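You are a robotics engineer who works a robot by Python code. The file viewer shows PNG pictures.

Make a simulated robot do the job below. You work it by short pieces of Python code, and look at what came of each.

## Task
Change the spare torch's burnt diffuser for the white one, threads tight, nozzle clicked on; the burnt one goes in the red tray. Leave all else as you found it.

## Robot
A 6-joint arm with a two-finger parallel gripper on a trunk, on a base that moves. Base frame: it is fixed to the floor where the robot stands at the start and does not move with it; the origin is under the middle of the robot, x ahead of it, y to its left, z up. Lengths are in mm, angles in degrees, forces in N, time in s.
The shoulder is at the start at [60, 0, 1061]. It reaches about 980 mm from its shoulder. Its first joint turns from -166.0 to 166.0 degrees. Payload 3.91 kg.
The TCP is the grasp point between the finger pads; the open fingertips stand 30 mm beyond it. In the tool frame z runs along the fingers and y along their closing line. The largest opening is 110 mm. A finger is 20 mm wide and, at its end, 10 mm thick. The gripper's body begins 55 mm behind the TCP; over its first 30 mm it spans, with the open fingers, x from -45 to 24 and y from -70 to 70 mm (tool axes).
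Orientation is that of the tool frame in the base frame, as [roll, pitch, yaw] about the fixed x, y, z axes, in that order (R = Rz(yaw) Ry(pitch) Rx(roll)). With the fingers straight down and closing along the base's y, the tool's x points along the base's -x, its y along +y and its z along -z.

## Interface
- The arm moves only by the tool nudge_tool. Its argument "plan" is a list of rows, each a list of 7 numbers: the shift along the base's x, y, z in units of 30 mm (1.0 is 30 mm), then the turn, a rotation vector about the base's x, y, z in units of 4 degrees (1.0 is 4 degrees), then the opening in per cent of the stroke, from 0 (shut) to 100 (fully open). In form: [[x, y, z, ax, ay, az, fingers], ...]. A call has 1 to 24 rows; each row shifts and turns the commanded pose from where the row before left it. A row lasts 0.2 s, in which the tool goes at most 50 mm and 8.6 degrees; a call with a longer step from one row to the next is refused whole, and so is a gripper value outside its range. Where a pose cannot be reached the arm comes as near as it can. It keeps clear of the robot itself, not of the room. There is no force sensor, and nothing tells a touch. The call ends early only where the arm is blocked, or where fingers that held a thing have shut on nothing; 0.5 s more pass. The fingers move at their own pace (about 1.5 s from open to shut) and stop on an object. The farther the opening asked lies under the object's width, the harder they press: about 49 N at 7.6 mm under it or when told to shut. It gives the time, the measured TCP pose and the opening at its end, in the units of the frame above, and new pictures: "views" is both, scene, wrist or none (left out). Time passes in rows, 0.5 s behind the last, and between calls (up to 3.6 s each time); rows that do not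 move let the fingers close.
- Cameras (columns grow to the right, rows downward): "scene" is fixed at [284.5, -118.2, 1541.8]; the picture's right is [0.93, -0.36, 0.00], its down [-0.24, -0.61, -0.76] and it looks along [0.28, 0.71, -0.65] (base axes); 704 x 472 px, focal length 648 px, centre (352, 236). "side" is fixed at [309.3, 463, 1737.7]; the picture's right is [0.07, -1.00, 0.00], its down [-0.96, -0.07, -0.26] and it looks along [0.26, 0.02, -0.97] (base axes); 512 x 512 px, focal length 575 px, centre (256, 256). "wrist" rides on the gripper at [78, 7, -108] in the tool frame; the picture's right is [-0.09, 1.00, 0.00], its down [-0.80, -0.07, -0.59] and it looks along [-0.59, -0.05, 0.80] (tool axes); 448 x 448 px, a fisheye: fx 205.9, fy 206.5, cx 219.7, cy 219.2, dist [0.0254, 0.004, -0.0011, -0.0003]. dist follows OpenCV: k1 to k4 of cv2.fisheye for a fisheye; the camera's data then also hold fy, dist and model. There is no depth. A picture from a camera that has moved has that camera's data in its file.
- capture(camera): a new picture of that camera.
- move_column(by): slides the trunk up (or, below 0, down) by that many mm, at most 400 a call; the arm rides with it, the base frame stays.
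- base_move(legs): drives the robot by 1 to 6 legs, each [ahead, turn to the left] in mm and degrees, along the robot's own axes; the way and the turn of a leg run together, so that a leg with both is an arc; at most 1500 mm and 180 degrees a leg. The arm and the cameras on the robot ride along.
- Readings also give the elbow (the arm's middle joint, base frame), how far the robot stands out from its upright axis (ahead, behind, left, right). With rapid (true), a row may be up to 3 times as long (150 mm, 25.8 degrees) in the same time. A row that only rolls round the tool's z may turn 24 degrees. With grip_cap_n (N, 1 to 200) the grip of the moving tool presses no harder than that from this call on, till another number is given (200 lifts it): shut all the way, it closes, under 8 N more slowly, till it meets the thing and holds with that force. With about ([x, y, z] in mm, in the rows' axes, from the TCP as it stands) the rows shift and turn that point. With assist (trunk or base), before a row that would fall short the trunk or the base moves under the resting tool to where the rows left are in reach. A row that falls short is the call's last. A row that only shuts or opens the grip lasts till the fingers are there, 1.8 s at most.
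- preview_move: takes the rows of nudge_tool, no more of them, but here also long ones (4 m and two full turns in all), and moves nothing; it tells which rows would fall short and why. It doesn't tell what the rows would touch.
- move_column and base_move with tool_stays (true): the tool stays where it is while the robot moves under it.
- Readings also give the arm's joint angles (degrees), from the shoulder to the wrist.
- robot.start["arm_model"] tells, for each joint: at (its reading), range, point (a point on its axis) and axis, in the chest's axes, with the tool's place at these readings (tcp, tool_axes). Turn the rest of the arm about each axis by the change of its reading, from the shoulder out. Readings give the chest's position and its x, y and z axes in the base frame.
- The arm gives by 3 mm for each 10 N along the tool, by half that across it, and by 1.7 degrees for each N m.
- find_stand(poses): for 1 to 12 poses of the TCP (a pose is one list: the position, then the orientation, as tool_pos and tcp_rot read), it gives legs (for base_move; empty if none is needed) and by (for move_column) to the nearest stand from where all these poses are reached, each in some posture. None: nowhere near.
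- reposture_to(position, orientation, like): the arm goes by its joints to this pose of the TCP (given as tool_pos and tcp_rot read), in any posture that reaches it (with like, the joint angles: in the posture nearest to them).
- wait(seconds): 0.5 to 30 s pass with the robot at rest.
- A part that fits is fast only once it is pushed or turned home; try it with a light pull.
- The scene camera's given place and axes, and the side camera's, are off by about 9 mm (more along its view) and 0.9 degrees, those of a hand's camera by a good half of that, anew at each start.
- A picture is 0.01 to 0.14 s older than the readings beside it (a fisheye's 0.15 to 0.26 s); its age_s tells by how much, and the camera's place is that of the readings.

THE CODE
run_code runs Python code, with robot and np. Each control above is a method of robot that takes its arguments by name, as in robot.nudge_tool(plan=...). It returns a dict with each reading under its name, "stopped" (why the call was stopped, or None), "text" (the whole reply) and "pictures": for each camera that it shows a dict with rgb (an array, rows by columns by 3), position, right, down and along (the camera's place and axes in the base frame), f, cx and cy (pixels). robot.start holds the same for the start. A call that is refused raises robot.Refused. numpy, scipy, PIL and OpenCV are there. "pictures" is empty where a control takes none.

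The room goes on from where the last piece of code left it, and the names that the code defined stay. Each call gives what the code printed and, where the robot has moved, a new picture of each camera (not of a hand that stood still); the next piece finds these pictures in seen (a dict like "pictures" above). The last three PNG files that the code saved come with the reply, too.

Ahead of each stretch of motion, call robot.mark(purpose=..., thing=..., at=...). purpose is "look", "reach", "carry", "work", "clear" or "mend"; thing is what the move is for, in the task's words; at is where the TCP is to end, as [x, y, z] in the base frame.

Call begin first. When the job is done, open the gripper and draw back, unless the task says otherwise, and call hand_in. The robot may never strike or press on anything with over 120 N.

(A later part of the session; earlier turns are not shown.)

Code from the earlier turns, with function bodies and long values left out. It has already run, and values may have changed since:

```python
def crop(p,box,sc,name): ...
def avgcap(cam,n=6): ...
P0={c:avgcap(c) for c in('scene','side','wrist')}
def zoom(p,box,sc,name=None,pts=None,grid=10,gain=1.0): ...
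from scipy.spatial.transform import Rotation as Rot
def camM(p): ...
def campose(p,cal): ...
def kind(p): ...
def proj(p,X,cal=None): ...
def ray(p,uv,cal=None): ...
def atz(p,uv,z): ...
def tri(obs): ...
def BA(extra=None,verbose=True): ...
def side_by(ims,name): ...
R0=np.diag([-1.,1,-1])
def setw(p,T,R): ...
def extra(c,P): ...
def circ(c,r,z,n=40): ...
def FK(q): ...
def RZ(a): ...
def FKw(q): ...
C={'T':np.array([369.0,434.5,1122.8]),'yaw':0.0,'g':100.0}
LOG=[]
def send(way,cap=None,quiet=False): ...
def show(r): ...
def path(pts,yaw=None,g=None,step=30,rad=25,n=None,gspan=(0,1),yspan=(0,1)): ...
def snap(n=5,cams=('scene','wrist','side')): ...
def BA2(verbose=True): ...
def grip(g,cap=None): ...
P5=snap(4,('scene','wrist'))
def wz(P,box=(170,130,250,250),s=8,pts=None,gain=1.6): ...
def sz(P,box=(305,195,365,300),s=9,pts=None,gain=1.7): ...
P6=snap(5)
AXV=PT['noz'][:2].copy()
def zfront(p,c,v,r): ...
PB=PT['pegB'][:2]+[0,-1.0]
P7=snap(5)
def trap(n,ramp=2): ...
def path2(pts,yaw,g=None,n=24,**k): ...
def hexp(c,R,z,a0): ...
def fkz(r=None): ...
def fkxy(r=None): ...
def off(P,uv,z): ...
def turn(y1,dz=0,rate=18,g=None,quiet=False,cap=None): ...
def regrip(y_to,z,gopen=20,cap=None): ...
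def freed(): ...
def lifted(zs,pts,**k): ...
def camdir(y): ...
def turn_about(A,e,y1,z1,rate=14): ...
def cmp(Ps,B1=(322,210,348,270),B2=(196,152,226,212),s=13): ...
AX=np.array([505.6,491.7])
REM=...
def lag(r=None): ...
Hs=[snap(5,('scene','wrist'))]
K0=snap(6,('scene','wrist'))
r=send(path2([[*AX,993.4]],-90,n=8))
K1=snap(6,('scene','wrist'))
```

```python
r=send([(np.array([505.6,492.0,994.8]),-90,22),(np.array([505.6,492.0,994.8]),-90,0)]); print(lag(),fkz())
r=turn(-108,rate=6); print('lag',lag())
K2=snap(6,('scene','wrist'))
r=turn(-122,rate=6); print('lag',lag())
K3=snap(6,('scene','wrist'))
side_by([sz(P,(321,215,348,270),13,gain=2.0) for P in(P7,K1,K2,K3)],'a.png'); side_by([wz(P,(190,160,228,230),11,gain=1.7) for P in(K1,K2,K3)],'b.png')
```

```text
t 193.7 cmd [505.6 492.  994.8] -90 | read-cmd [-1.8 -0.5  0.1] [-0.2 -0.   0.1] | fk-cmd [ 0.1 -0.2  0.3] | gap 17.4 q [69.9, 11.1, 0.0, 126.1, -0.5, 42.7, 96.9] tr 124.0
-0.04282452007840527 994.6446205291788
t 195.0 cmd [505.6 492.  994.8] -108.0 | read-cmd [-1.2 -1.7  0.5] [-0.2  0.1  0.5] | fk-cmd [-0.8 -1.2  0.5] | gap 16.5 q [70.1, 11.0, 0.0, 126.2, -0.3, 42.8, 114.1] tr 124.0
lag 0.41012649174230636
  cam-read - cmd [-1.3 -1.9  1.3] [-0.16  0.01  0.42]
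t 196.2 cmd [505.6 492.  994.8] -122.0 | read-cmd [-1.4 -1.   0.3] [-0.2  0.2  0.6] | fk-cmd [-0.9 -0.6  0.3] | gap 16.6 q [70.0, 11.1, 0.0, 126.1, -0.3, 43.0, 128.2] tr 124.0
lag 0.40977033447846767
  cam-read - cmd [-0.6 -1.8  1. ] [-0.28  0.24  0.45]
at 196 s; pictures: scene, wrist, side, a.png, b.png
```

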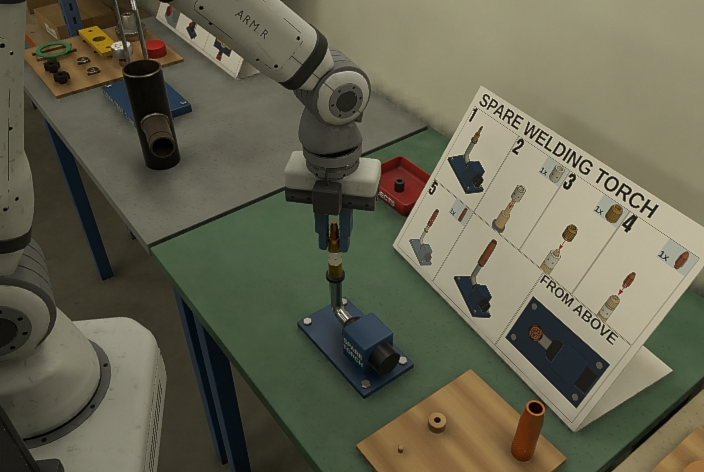

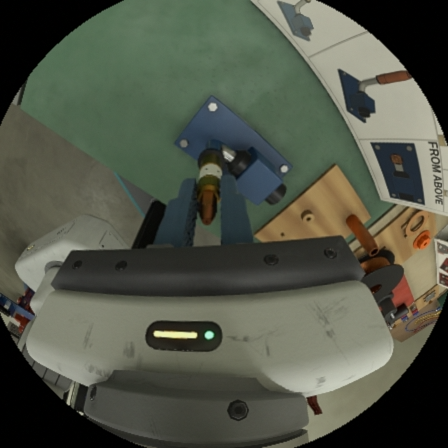

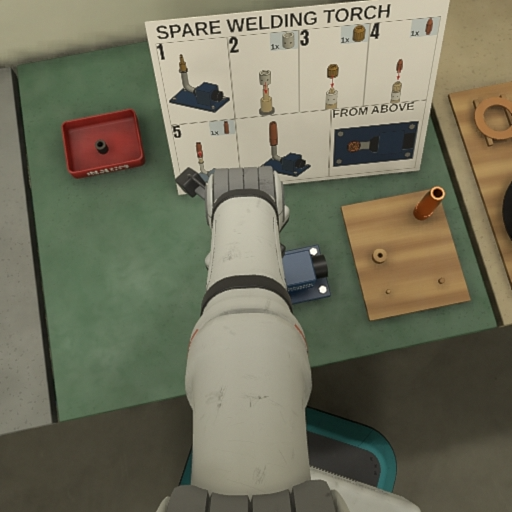

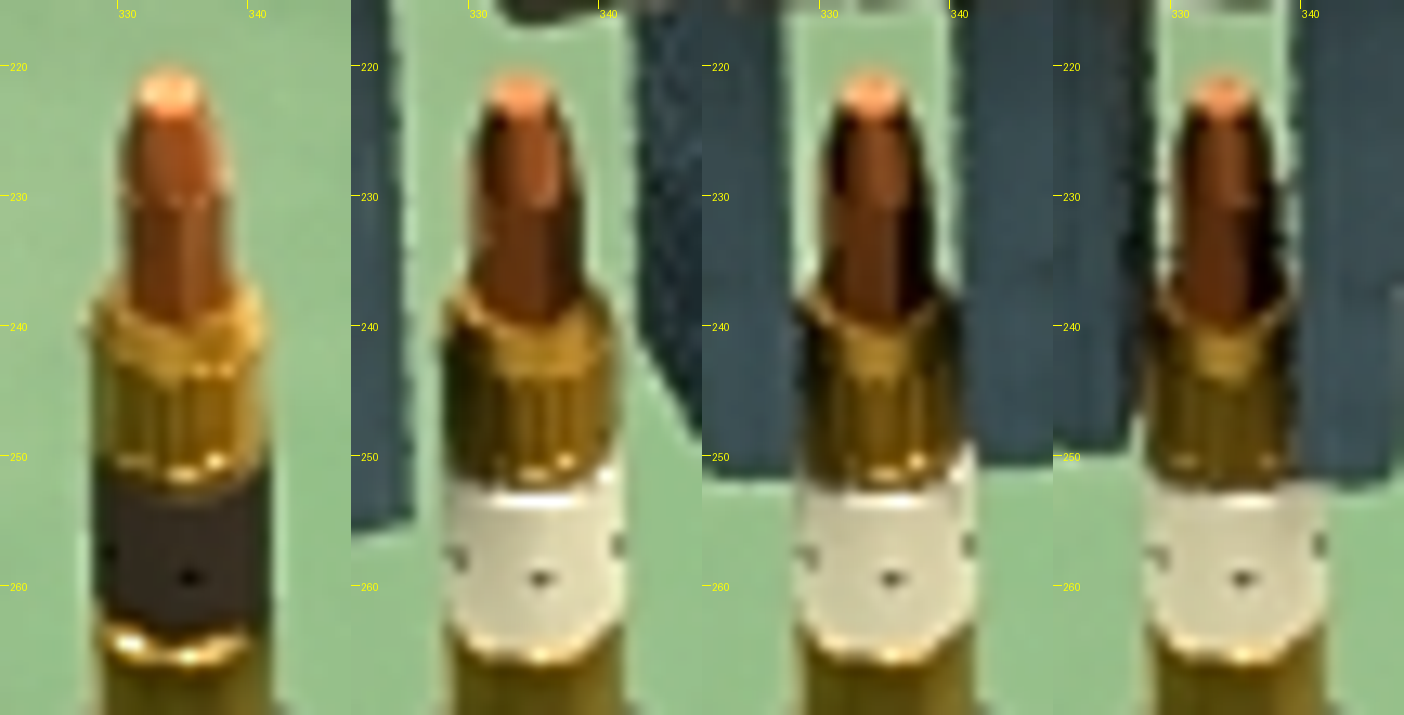

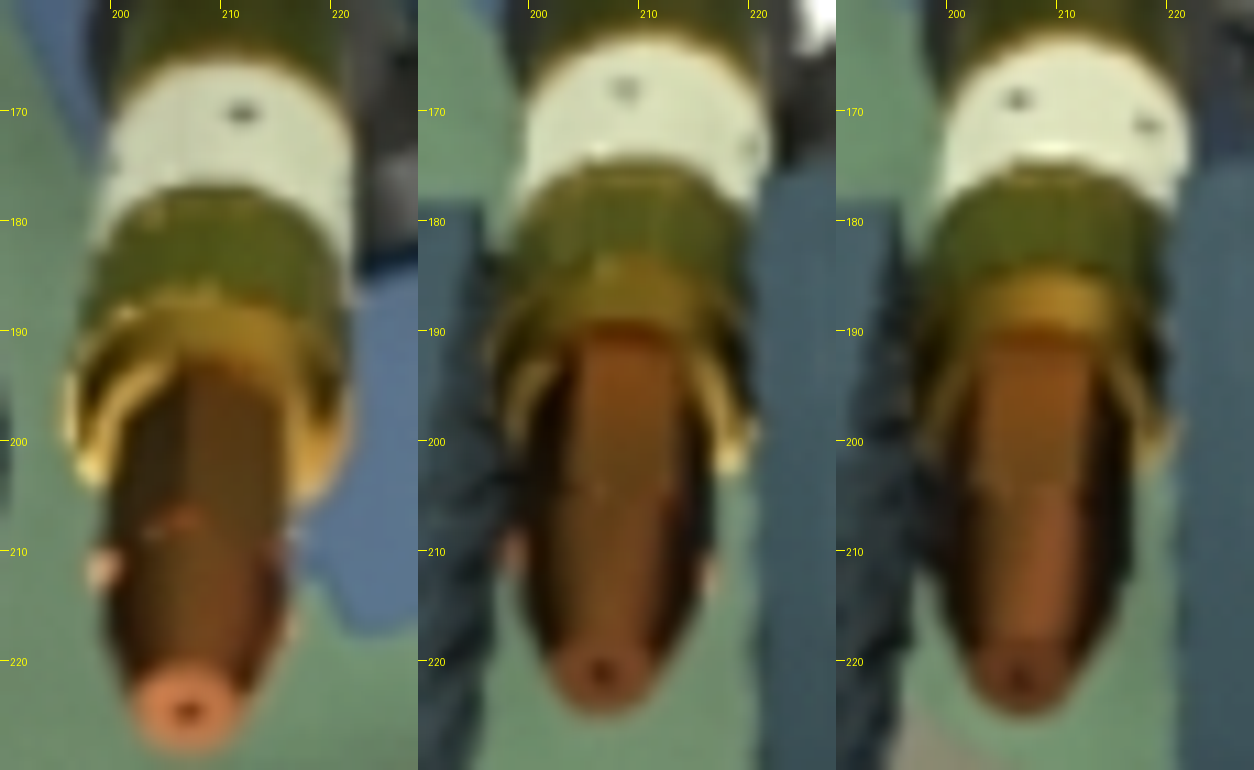

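```python
robot.mark(purpose='clear',thing='tip holder',at=[505.6,492,1060])
r=grip(30)
robot.mark(purpose='reach',thing='nozzle',at=[650.6,213.3,879])
r=send(path2([[505.6,492,1068],[540,425,1062],[*PB,985],[*PB,940]],0,g=39,n=20,rad=35,gspan=(.2,.6)))
M0=snap(8); M0['z']=fkz(); M0['xy']=fkxy()
side_by([wz(M0,(180,135,240,205),11,gain=1.6,pts=circ(PB,10.5,900.7-(M0['z']-940),16)),sz(P7,(320,215,350,285),11,gain=1.6),sz(M0,(320,215,350,285),11,gain=1.6)],'a.png')
```

```text
t 196.9 cmd [505.6 492.  994.8] -122.0 | read-cmd [-1.3 -0.9  0.2] [-0.3  0.1  0. ] | fk-cmd [-0.6 -0.5  0.3] | gap 32.8 q [70.0, 11.1, 0.0, 126.1, -0.3, 42.9, 128.6] tr 124.0
t 201.2 cmd [650.6 213.3 940. ] 0.0 | read-cmd [-0.5  0.2  0.1] [ 0.2 -0.6  0.1] | fk-cmd [-0.5 -0.7  1.3] | gap 43.6 q [100.3, 37.8, 0.0, 91.9, 0.5, 49.9, -24.2] tr 124.0
  cam-read - cmd [ 1.  -1.5  2.4] [ 0.15 -0.6   0.  ]
at 201 s; pictures: scene, wrist, side, a.png
```

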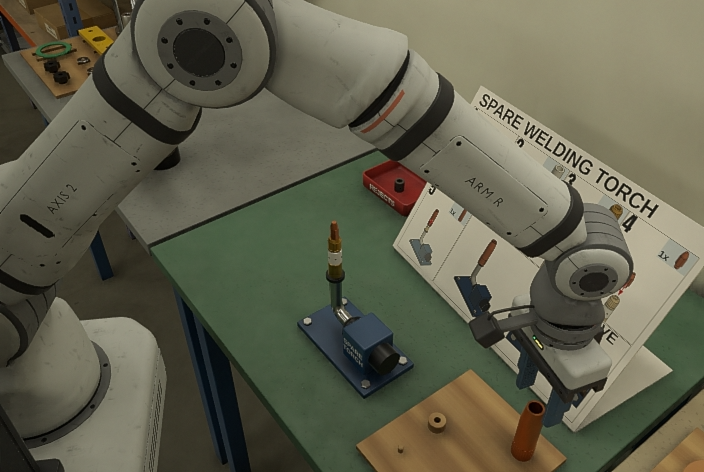

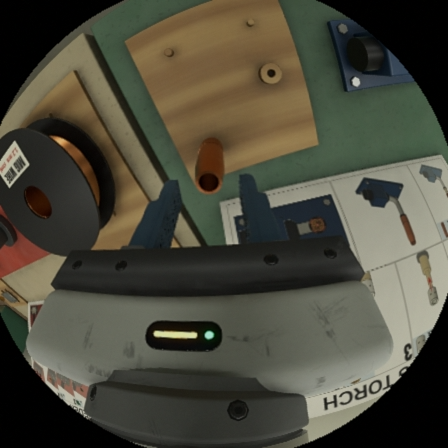

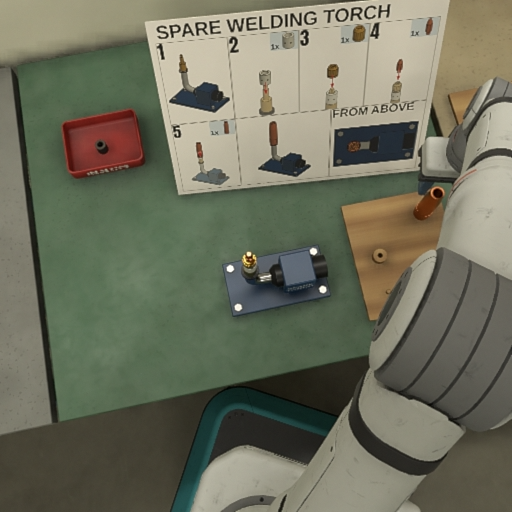

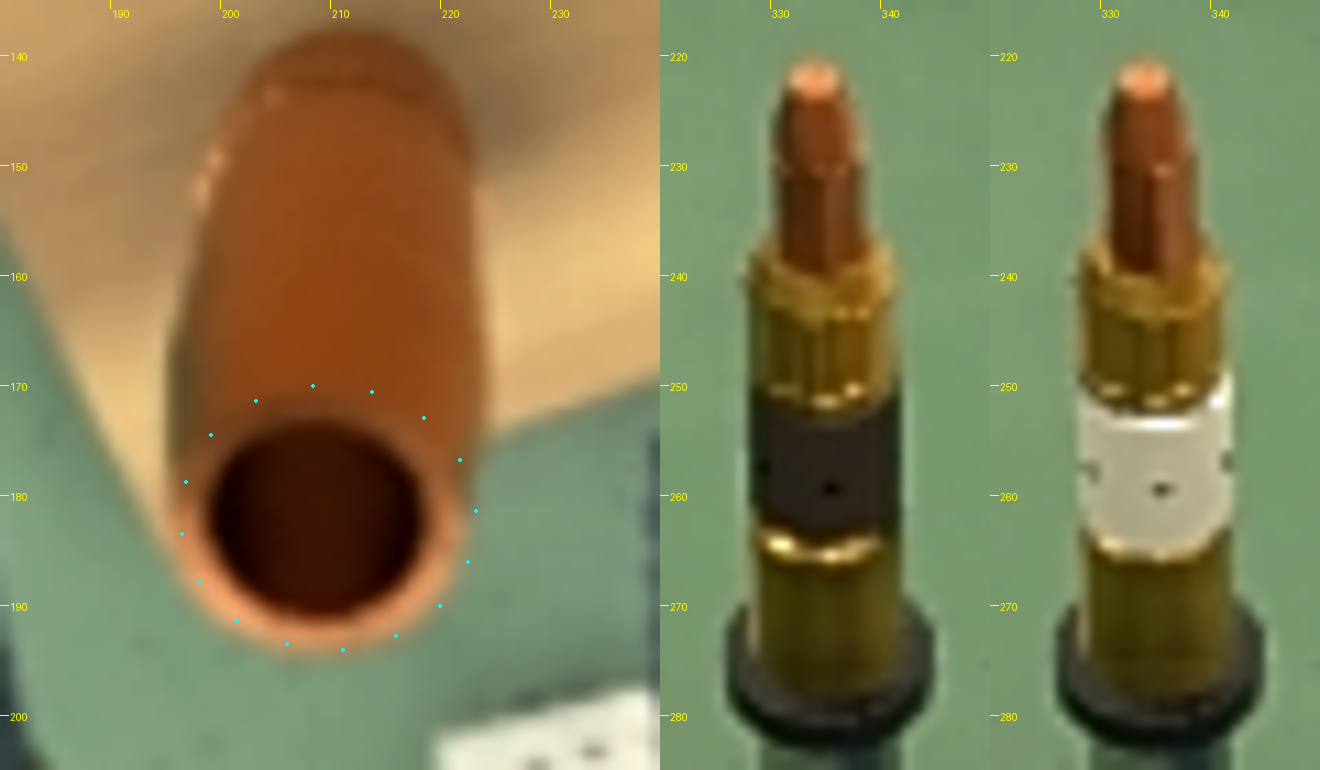

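```python
PB=np.array([650.7,212.8])
r=send(path([[*PB,878.8]],step=16))
r=grip(0)
M1=snap(5,('scene','wrist')); M1['z']=fkz()
side_by([wz(P5),wz(M1)],'a.png')
```

```text
t 202.8 cmd [650.7 212.8 878.8] 0.0 | read-cmd [ 1.4 -0.1 -0.4] [ 0.2 -0.4 -0.1] | fk-cmd [-0.5 -0.4 -0.8] | gap 43.6 q [100.3, 43.4, 0.0, 93.1, 0.5, 43.2, -24.1] tr 124.0
t 203.8 cmd [650.7 212.8 878.8] 0.0 | read-cmd [ 0.2 -0.6  0.7] [ 0.1 -0.5 -0.1] | fk-cmd [-0.9 -0.2 -0.3] | gap 25.5 q [100.3, 43.3, 0.0, 93.2, 0.5, 43.2, -24.1] tr 124.0
  cam-read - cmd [ 0.5 -1.7  1.2] [ 0.1  -0.51 -0.18]
at 204 s; pictures: scene, wrist, side, a.png
```

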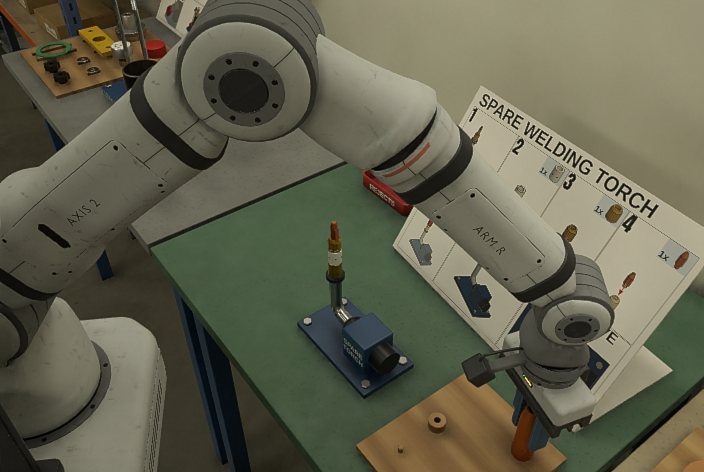

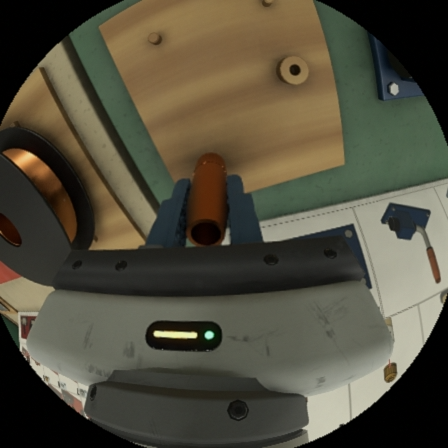

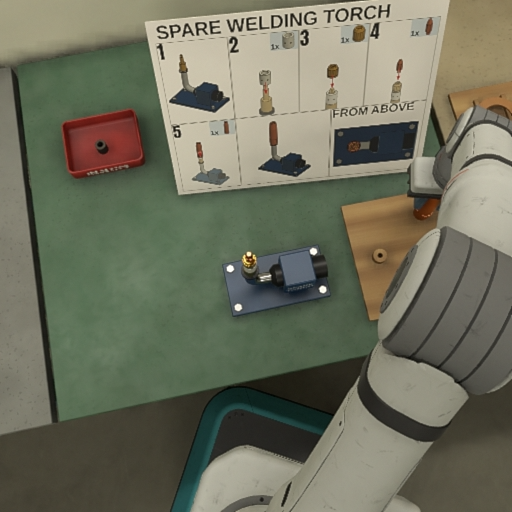

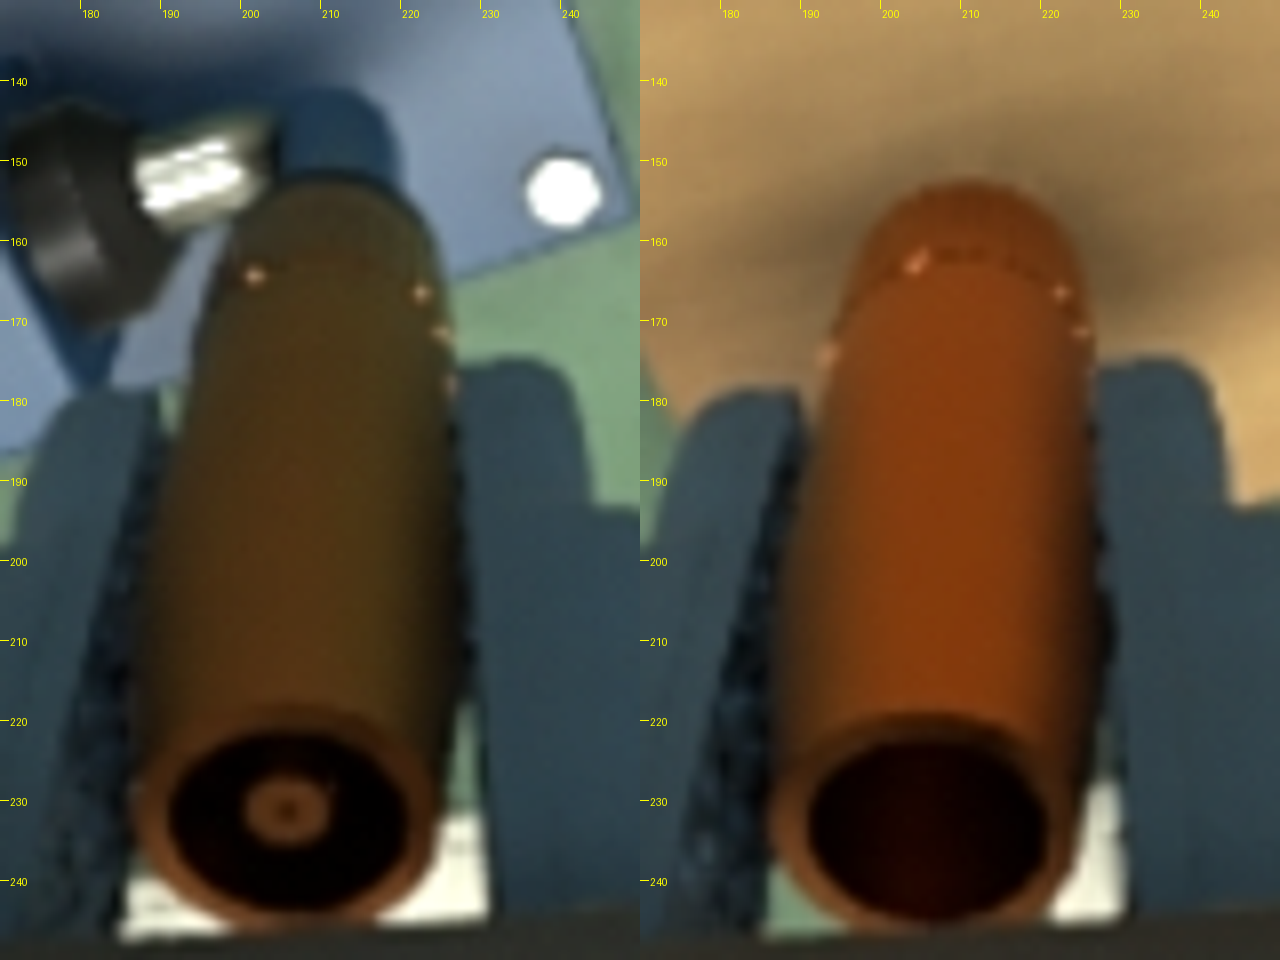

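```python
AN=np.array([505.8,492.0])
robot.mark(purpose='carry',thing='nozzle (onto the torch)',at=[505.8,492,985])
r=send(lifted([2,7,16,30],[[*PB,985],[540,425,1104],[*AN,1104],[*AN,1086]],n=17,rad=40))
M2=snap(8,('scene','wrist')); M2['z']=fkz()
zb=M2['z']-71.8
side_by([sz(M2,(315,195,355,270),12,pts=circ(AXV,13.3,zb,24)),sz(P6,(315,195,355,270),12,pts=circ(AXV,13.3,1022.4,24))],'a.png')
side_by([wz(P,(190,125,235,185),13,gain=1.5) for P in(M2,P6)],'b.png')
```

```text
t 208.5 cmd [ 505.8  492.  1086. ] 0.0 | read-cmd [-0.8  0.   0.3] [ 0.1 -0.1 -0.2] | fk-cmd [-0.3  0.5  0.6] | gap 25.4 q [70.1, 3.2, 0.0, 119.2, 0.3, 57.4, 6.3] tr 124.0
  cam-read - cmd [ 0.7 -1.8  1.5] [ 0.18 -0.21 -0.16]
at 208 s; pictures: scene, wrist, side, a.png, b.png
```

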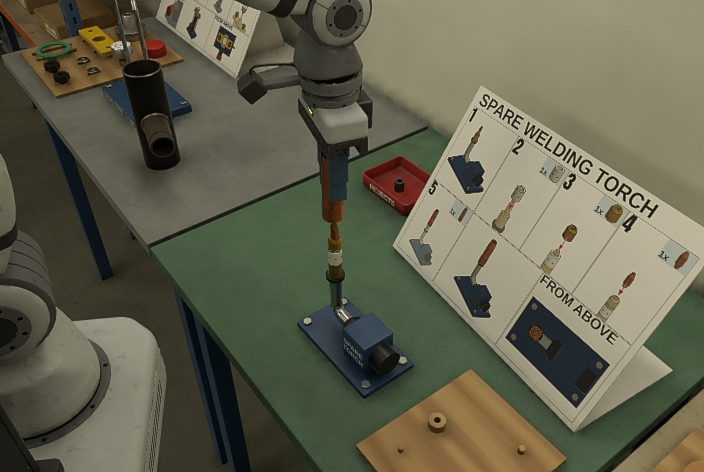

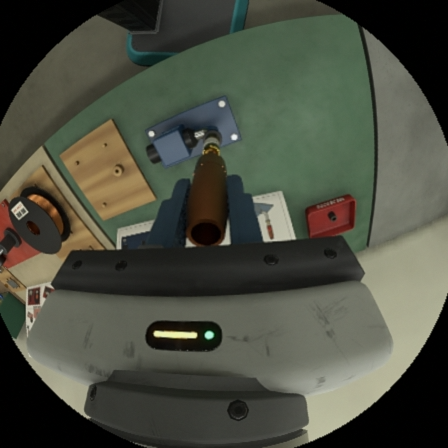

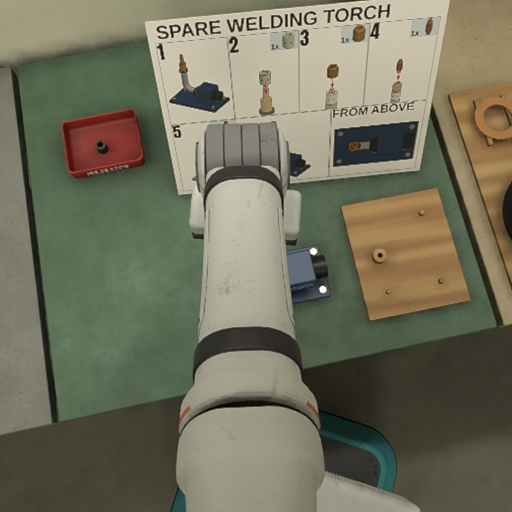

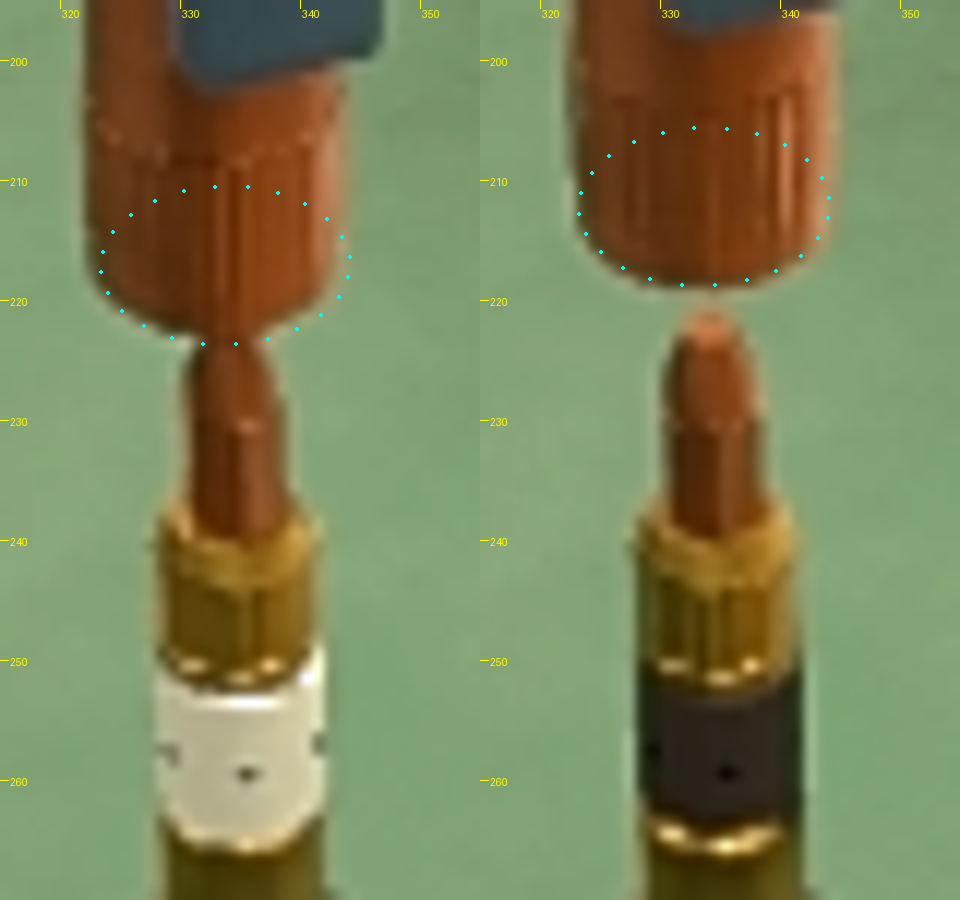

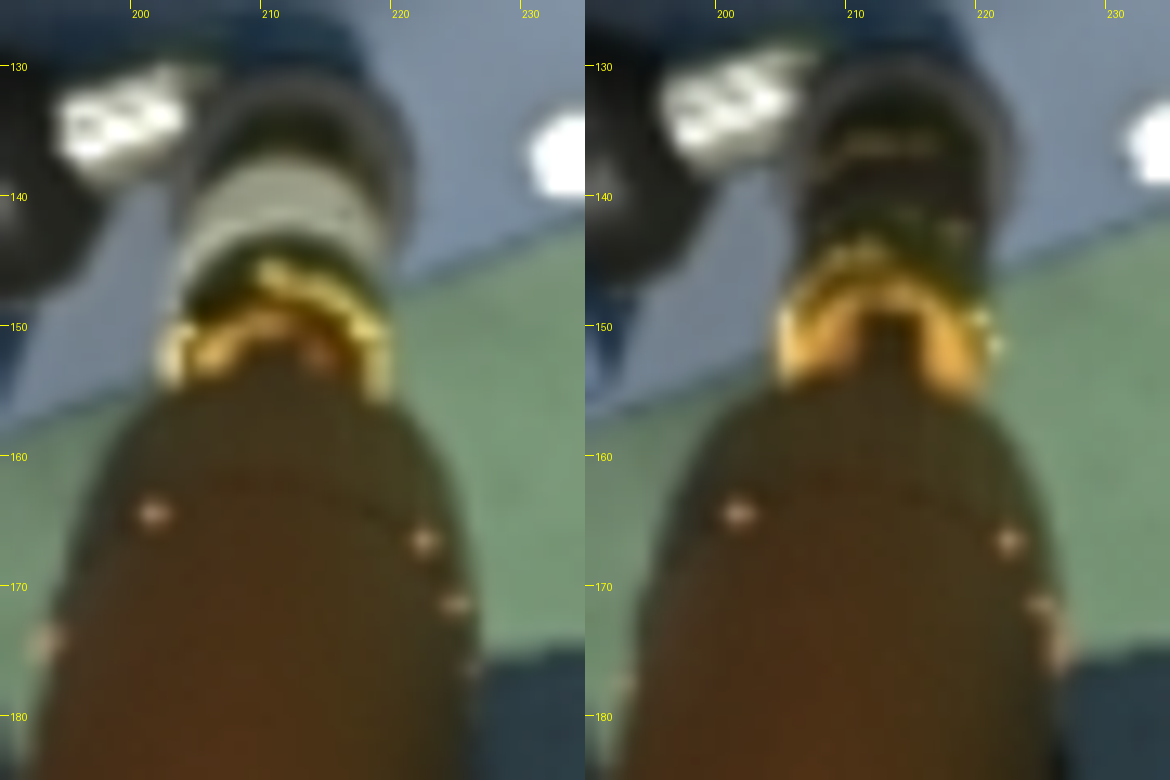

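```python
AN=np.array([506.2,491.3])
r=send(path([[*AN,1078],[*AN,1027]],step=9,rad=4))
M3=snap(5,('scene','wrist')); M3['z']=fkz()
if fkz()<C['T'][2]+2.2:
    r=send(path([[*AN,988]],step=8))
M4=snap(5,('scene','wrist')); M4['z']=fkz()
side_by([sz(P,(315,225,355,295),11,pts=circ(AXV,13.3,P.get('z',984.9)-71.8,24)) for P in(M3,M4,P5)],'a.png')
side_by([wz(P5),wz(M4)],'b.png')
```

```text
t 210.7 cmd [ 506.2  491.3 1027. ] 0.0 | read-cmd [-0.1  0.  -0.4] [ 0.1 -0.1 -0.2] | fk-cmd [ 0.2 -0.9  0.1] | gap 25.4 q [70.4, 8.0, 0.0, 124.0, 0.3, 47.8, 5.9] tr 124.0
  cam-read - cmd [ 1.3 -2.3  0.3] [ 0.16 -0.16 -0.06]
t 212.6 cmd [506.2 491.3 988. ] 0.0 | read-cmd [-0.7  0.9  3.9] [ 0.4 -0.4  0. ] | fk-cmd [ 0.  -0.3  5. ] | gap 25.4 q [70.4, 11.2, 0.0, 126.4, 0.6, 41.9, 5.7] tr 124.0
  cam-read - cmd [ 0.4 -1.6  5.3] [ 0.43 -0.56 -0.21]
at 213 s; pictures: scene, wrist, side, a.png, b.png
```

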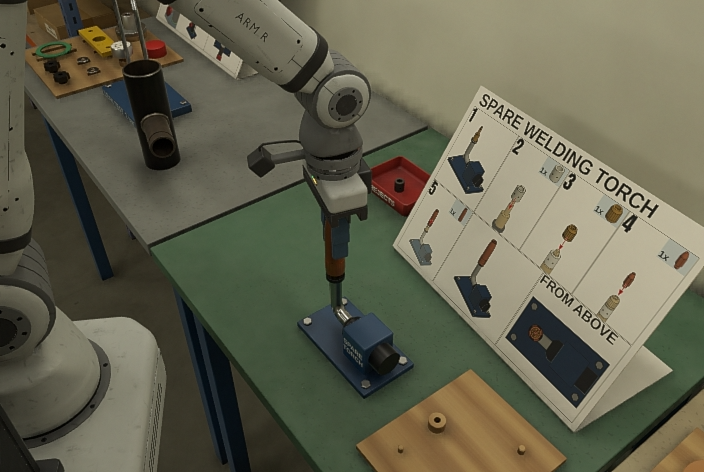

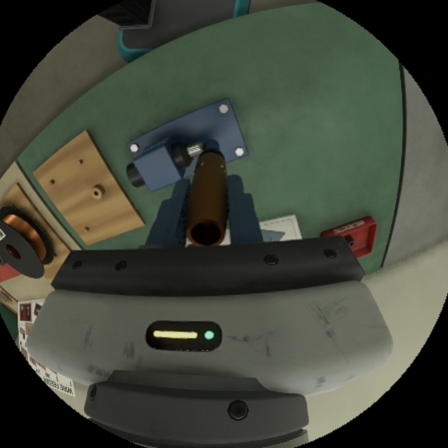

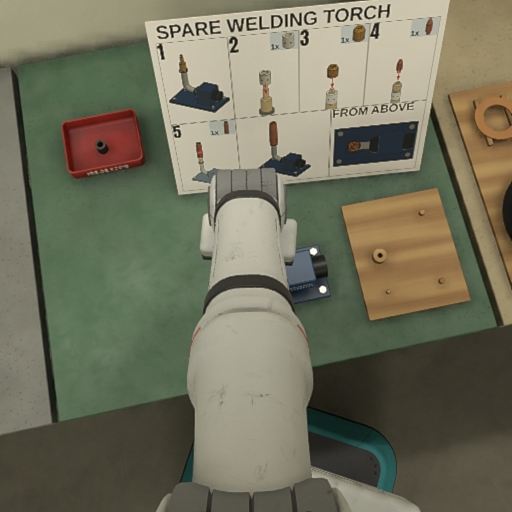

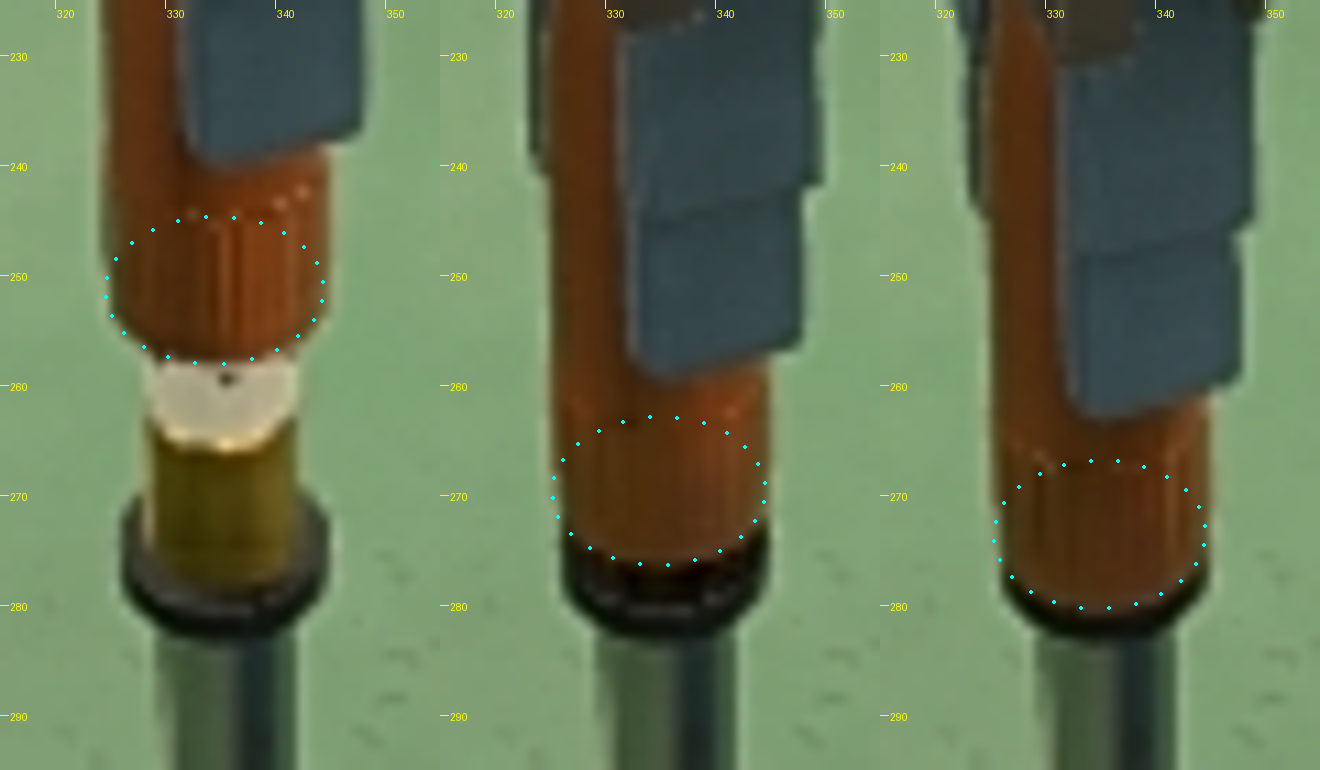

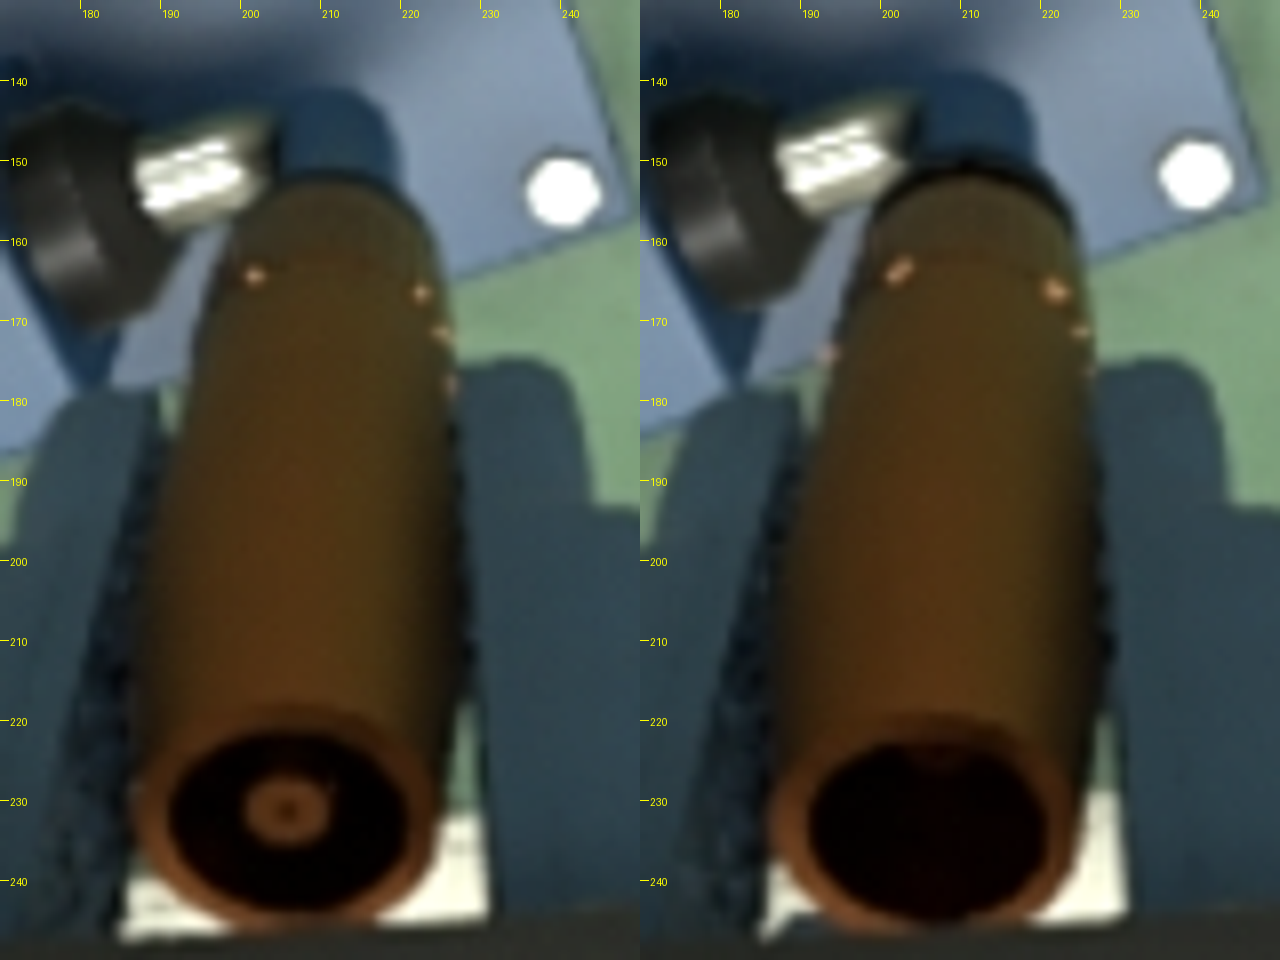

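```python
robot.mark(purpose='work',thing='nozzle (press home until it clicks)',at=[505.8,491.5,985])
AN=np.array([505.8,491.5])
r=send([(np.array([*AN,z]),0,0) for z in(986.5,984.5,982.5,980.5,979)])
M5=snap(6,('scene','wrist')); M5['z']=fkz(); print(M5['z'])
side_by([sz(P,(315,225,355,295),11) for P in(M4,M5,P5)],'a.png')
side_by([wz(P5),wz(M5)],'b.png')
```

```text
t 213.6 cmd [505.8 491.5 979. ] 0 | read-cmd [-0.1 -0.6  7.5] [ 0.4 -0.5  0. ] | fk-cmd [ 0.7 -0.5  5.9] | gap 25.4 q [70.4, 12.1, 0.0, 126.8, 0.6, 40.6, 5.7] tr 124.0
  cam-read - cmd [ 1.  -1.7  6.7] [ 0.43 -0.49 -0.14]
984.4300608655955
at 214 s; pictures: scene, wrist, side, a.png, b.png
```

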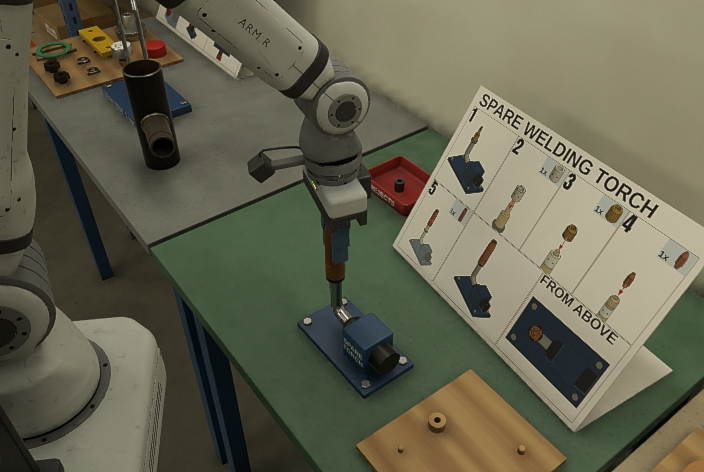

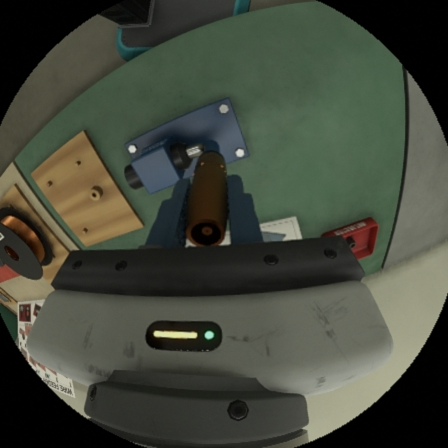

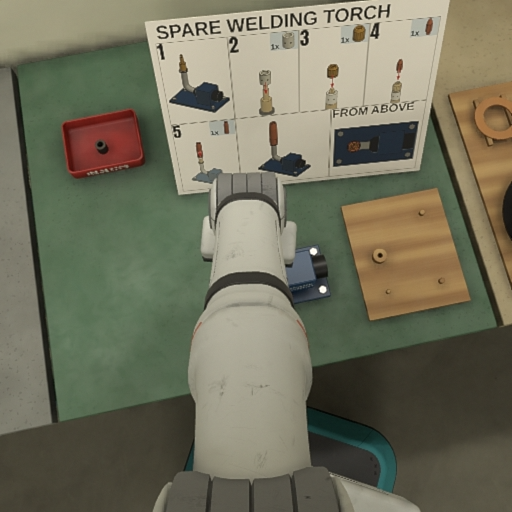

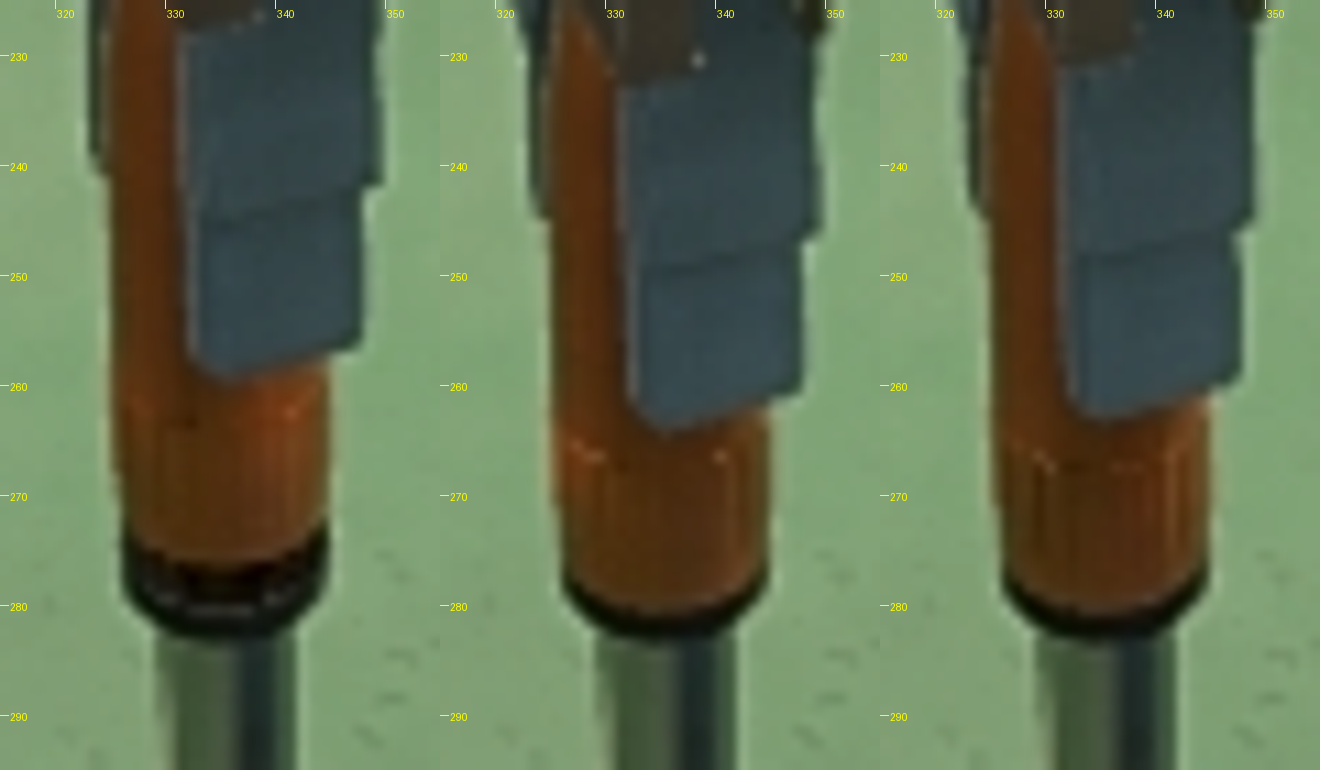

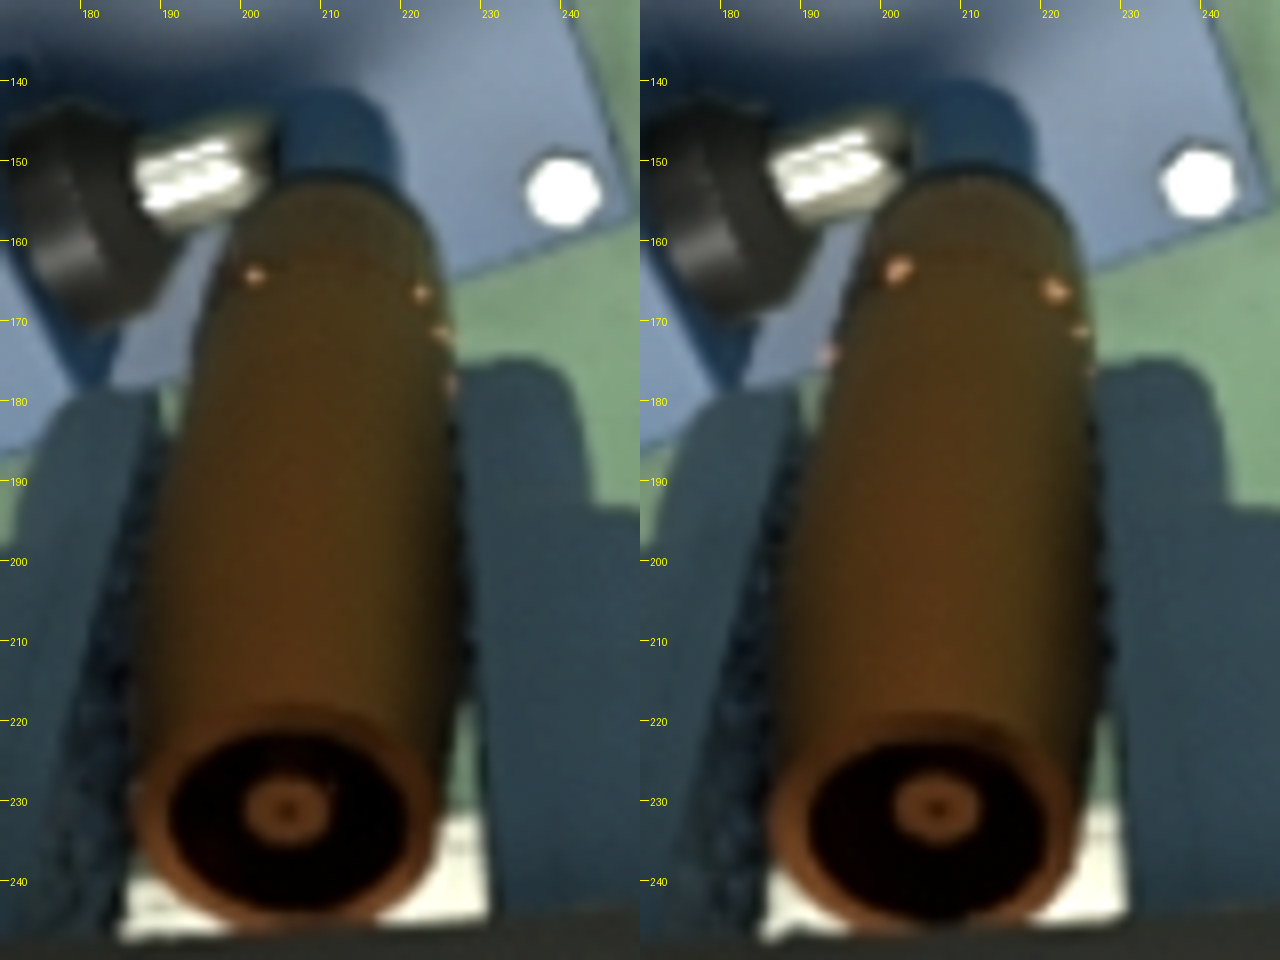

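```python
robot.mark(purpose='work',thing='nozzle (light pull to check the click)',at=[505.8,491.5,985])
r=send([(np.array([*AN,z]),0,0) for z in(981,983.5,985.5,987)])
M6=snap(8,('scene','wrist')); M6['z']=fkz(); print(M6['z'])
side_by([sz(P,(315,235,355,295),11) for P in(M5,M6,P5)],'a.png')
for nm,P in[('start',P0),('P5',P5),('press',M5),('pull',M6)]:
    a=P['scene']['f32'][275:285,333:338].mean(1); print(nm,(a[:,0]).round(0))
```

```text
t 214.6 cmd [505.8 491.5 987. ] 0 | read-cmd [ 0.1 -0.6 -0.5] [ 0.4 -0.3  0. ] | fk-cmd [-0.2 -0.6 -1.4] | gap 25.4 q [70.4, 12.0, 0.0, 126.8, 0.6, 40.9, 5.7] tr 124.0
  cam-read - cmd [ 1.  -1.2 -1.4] [ 0.41 -0.33 -0.13]
985.1099672884875
start [51. 51. 52. 53. 51. 38. 15. 10. 25. 38.]
P5 [44. 45. 45. 45. 44. 35. 12.  9. 23. 34.]
press [43. 43. 44. 44. 43. 34. 12.  8. 22. 34.]
pull [43. 43. 43. 43. 43. 34. 12.  8. 22. 34.]
at 215 s; pictures: scene, wrist, side, a.png
```

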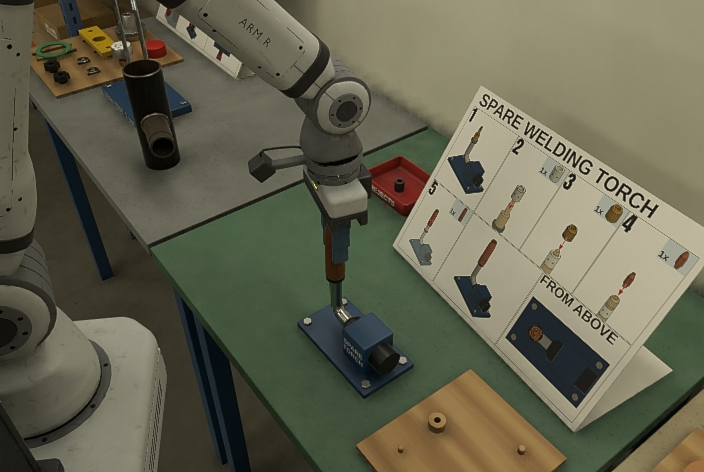

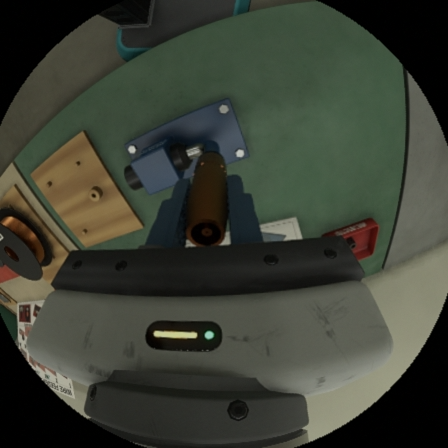

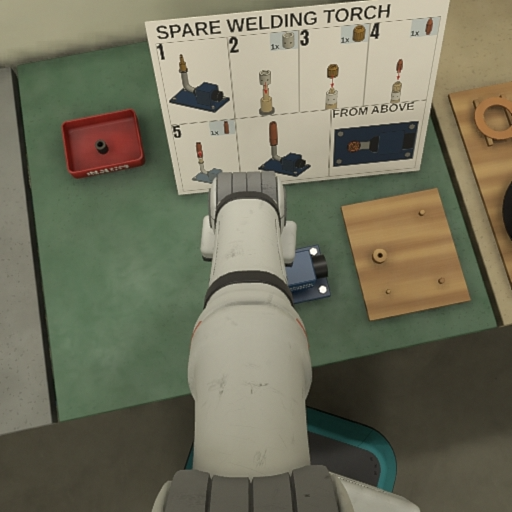

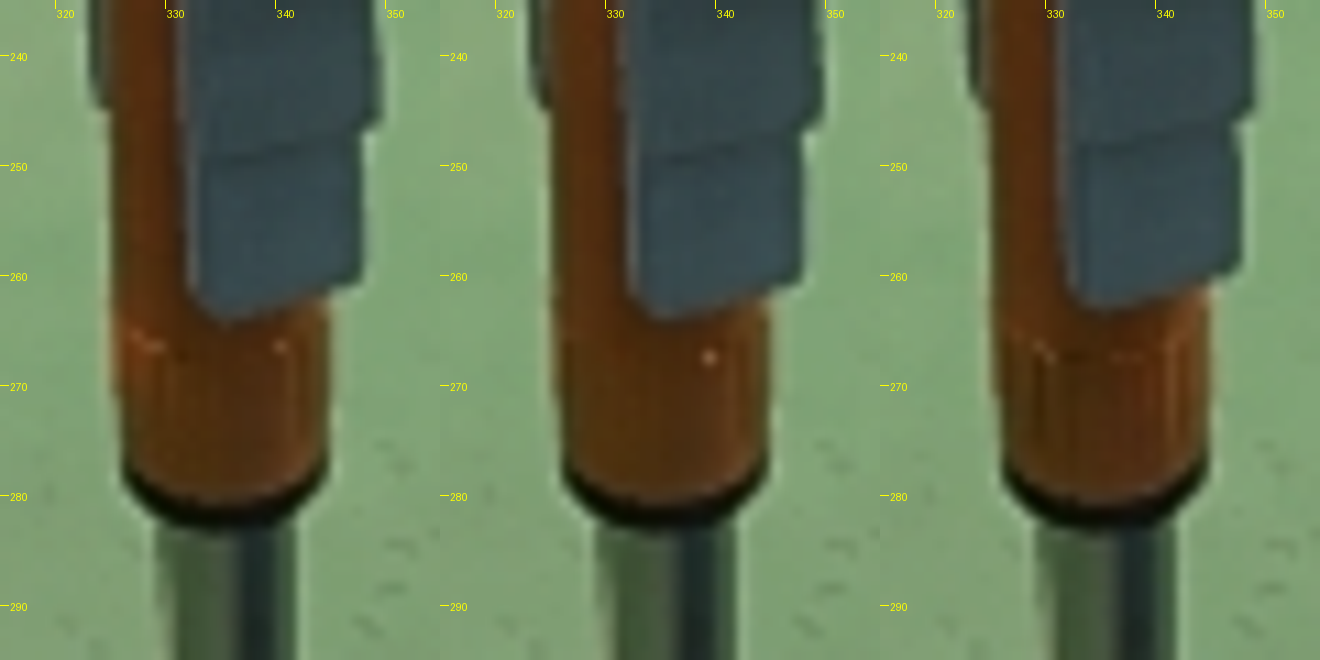

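```python
robot.mark(purpose='clear',thing='nozzle',at=[395,420,1125])
r=send([(np.array([*AN,984.5]),0,0),(np.array([*AN,984.5]),0,45)])
r=send(path([[*AN,1085],[395,420,1125]],g=100,step=28,rad=28))
Z=snap(8)
side_by([sz(P,(305,205,365,300),9,gain=1.5) for P in(P0,Z)],'a.png')
side_by([zoom(P['side'],(40,0,512,340),1.6,grid=0) for P in(P0,Z)],'b.png')
for nm,P in[('start',P0),('end',Z)]:
    print(nm,P['scene']['f32'][275:285,333:338,0].mean(1).round(0),P['scene']['f32'][213:228,333:336,0].mean(1).round(0))
```

```text
t 215.5 cmd [505.8 491.5 984.5] 0 | read-cmd [ 0.2 -1.7  1.3] [-0.  -0.2 -0.1] | fk-cmd [ 0.1 -1.5  0.2] | gap 49.6 q [70.3, 12.2, 0.0, 126.7, -0.1, 41.0, 6.3] tr 124.0
t 218.5 cmd [ 395.  420. 1125.] 0.0 | read-cmd [-0.8 -0.2  0.9] [ 0.1 -0.1  0. ] | fk-cmd [-0.4 -0.7  1.3] | gap 109.5 q [82.4, -15.3, 0.0, 130.8, 0.1, 64.4, -6.0] tr 124.0
  cam-read - cmd [ 0.9 -0.9  1.9] [ 0.12 -0.2   0.04]
start [51. 51. 52. 53. 51. 38. 15. 10. 25. 38.] [ 77.  81.  98. 134.  76.  24.  21.  71. 146. 154. 116.  69. 147. 115.  69.]
end [45. 45. 48. 50. 49. 37. 14.  9. 24. 37.] [ 77.  80.  95. 129.  75.  25.  21.  66. 147. 154. 115.  62. 128. 126.  68.]
at 218 s; pictures: scene, wrist, side, a.png, b.png
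```

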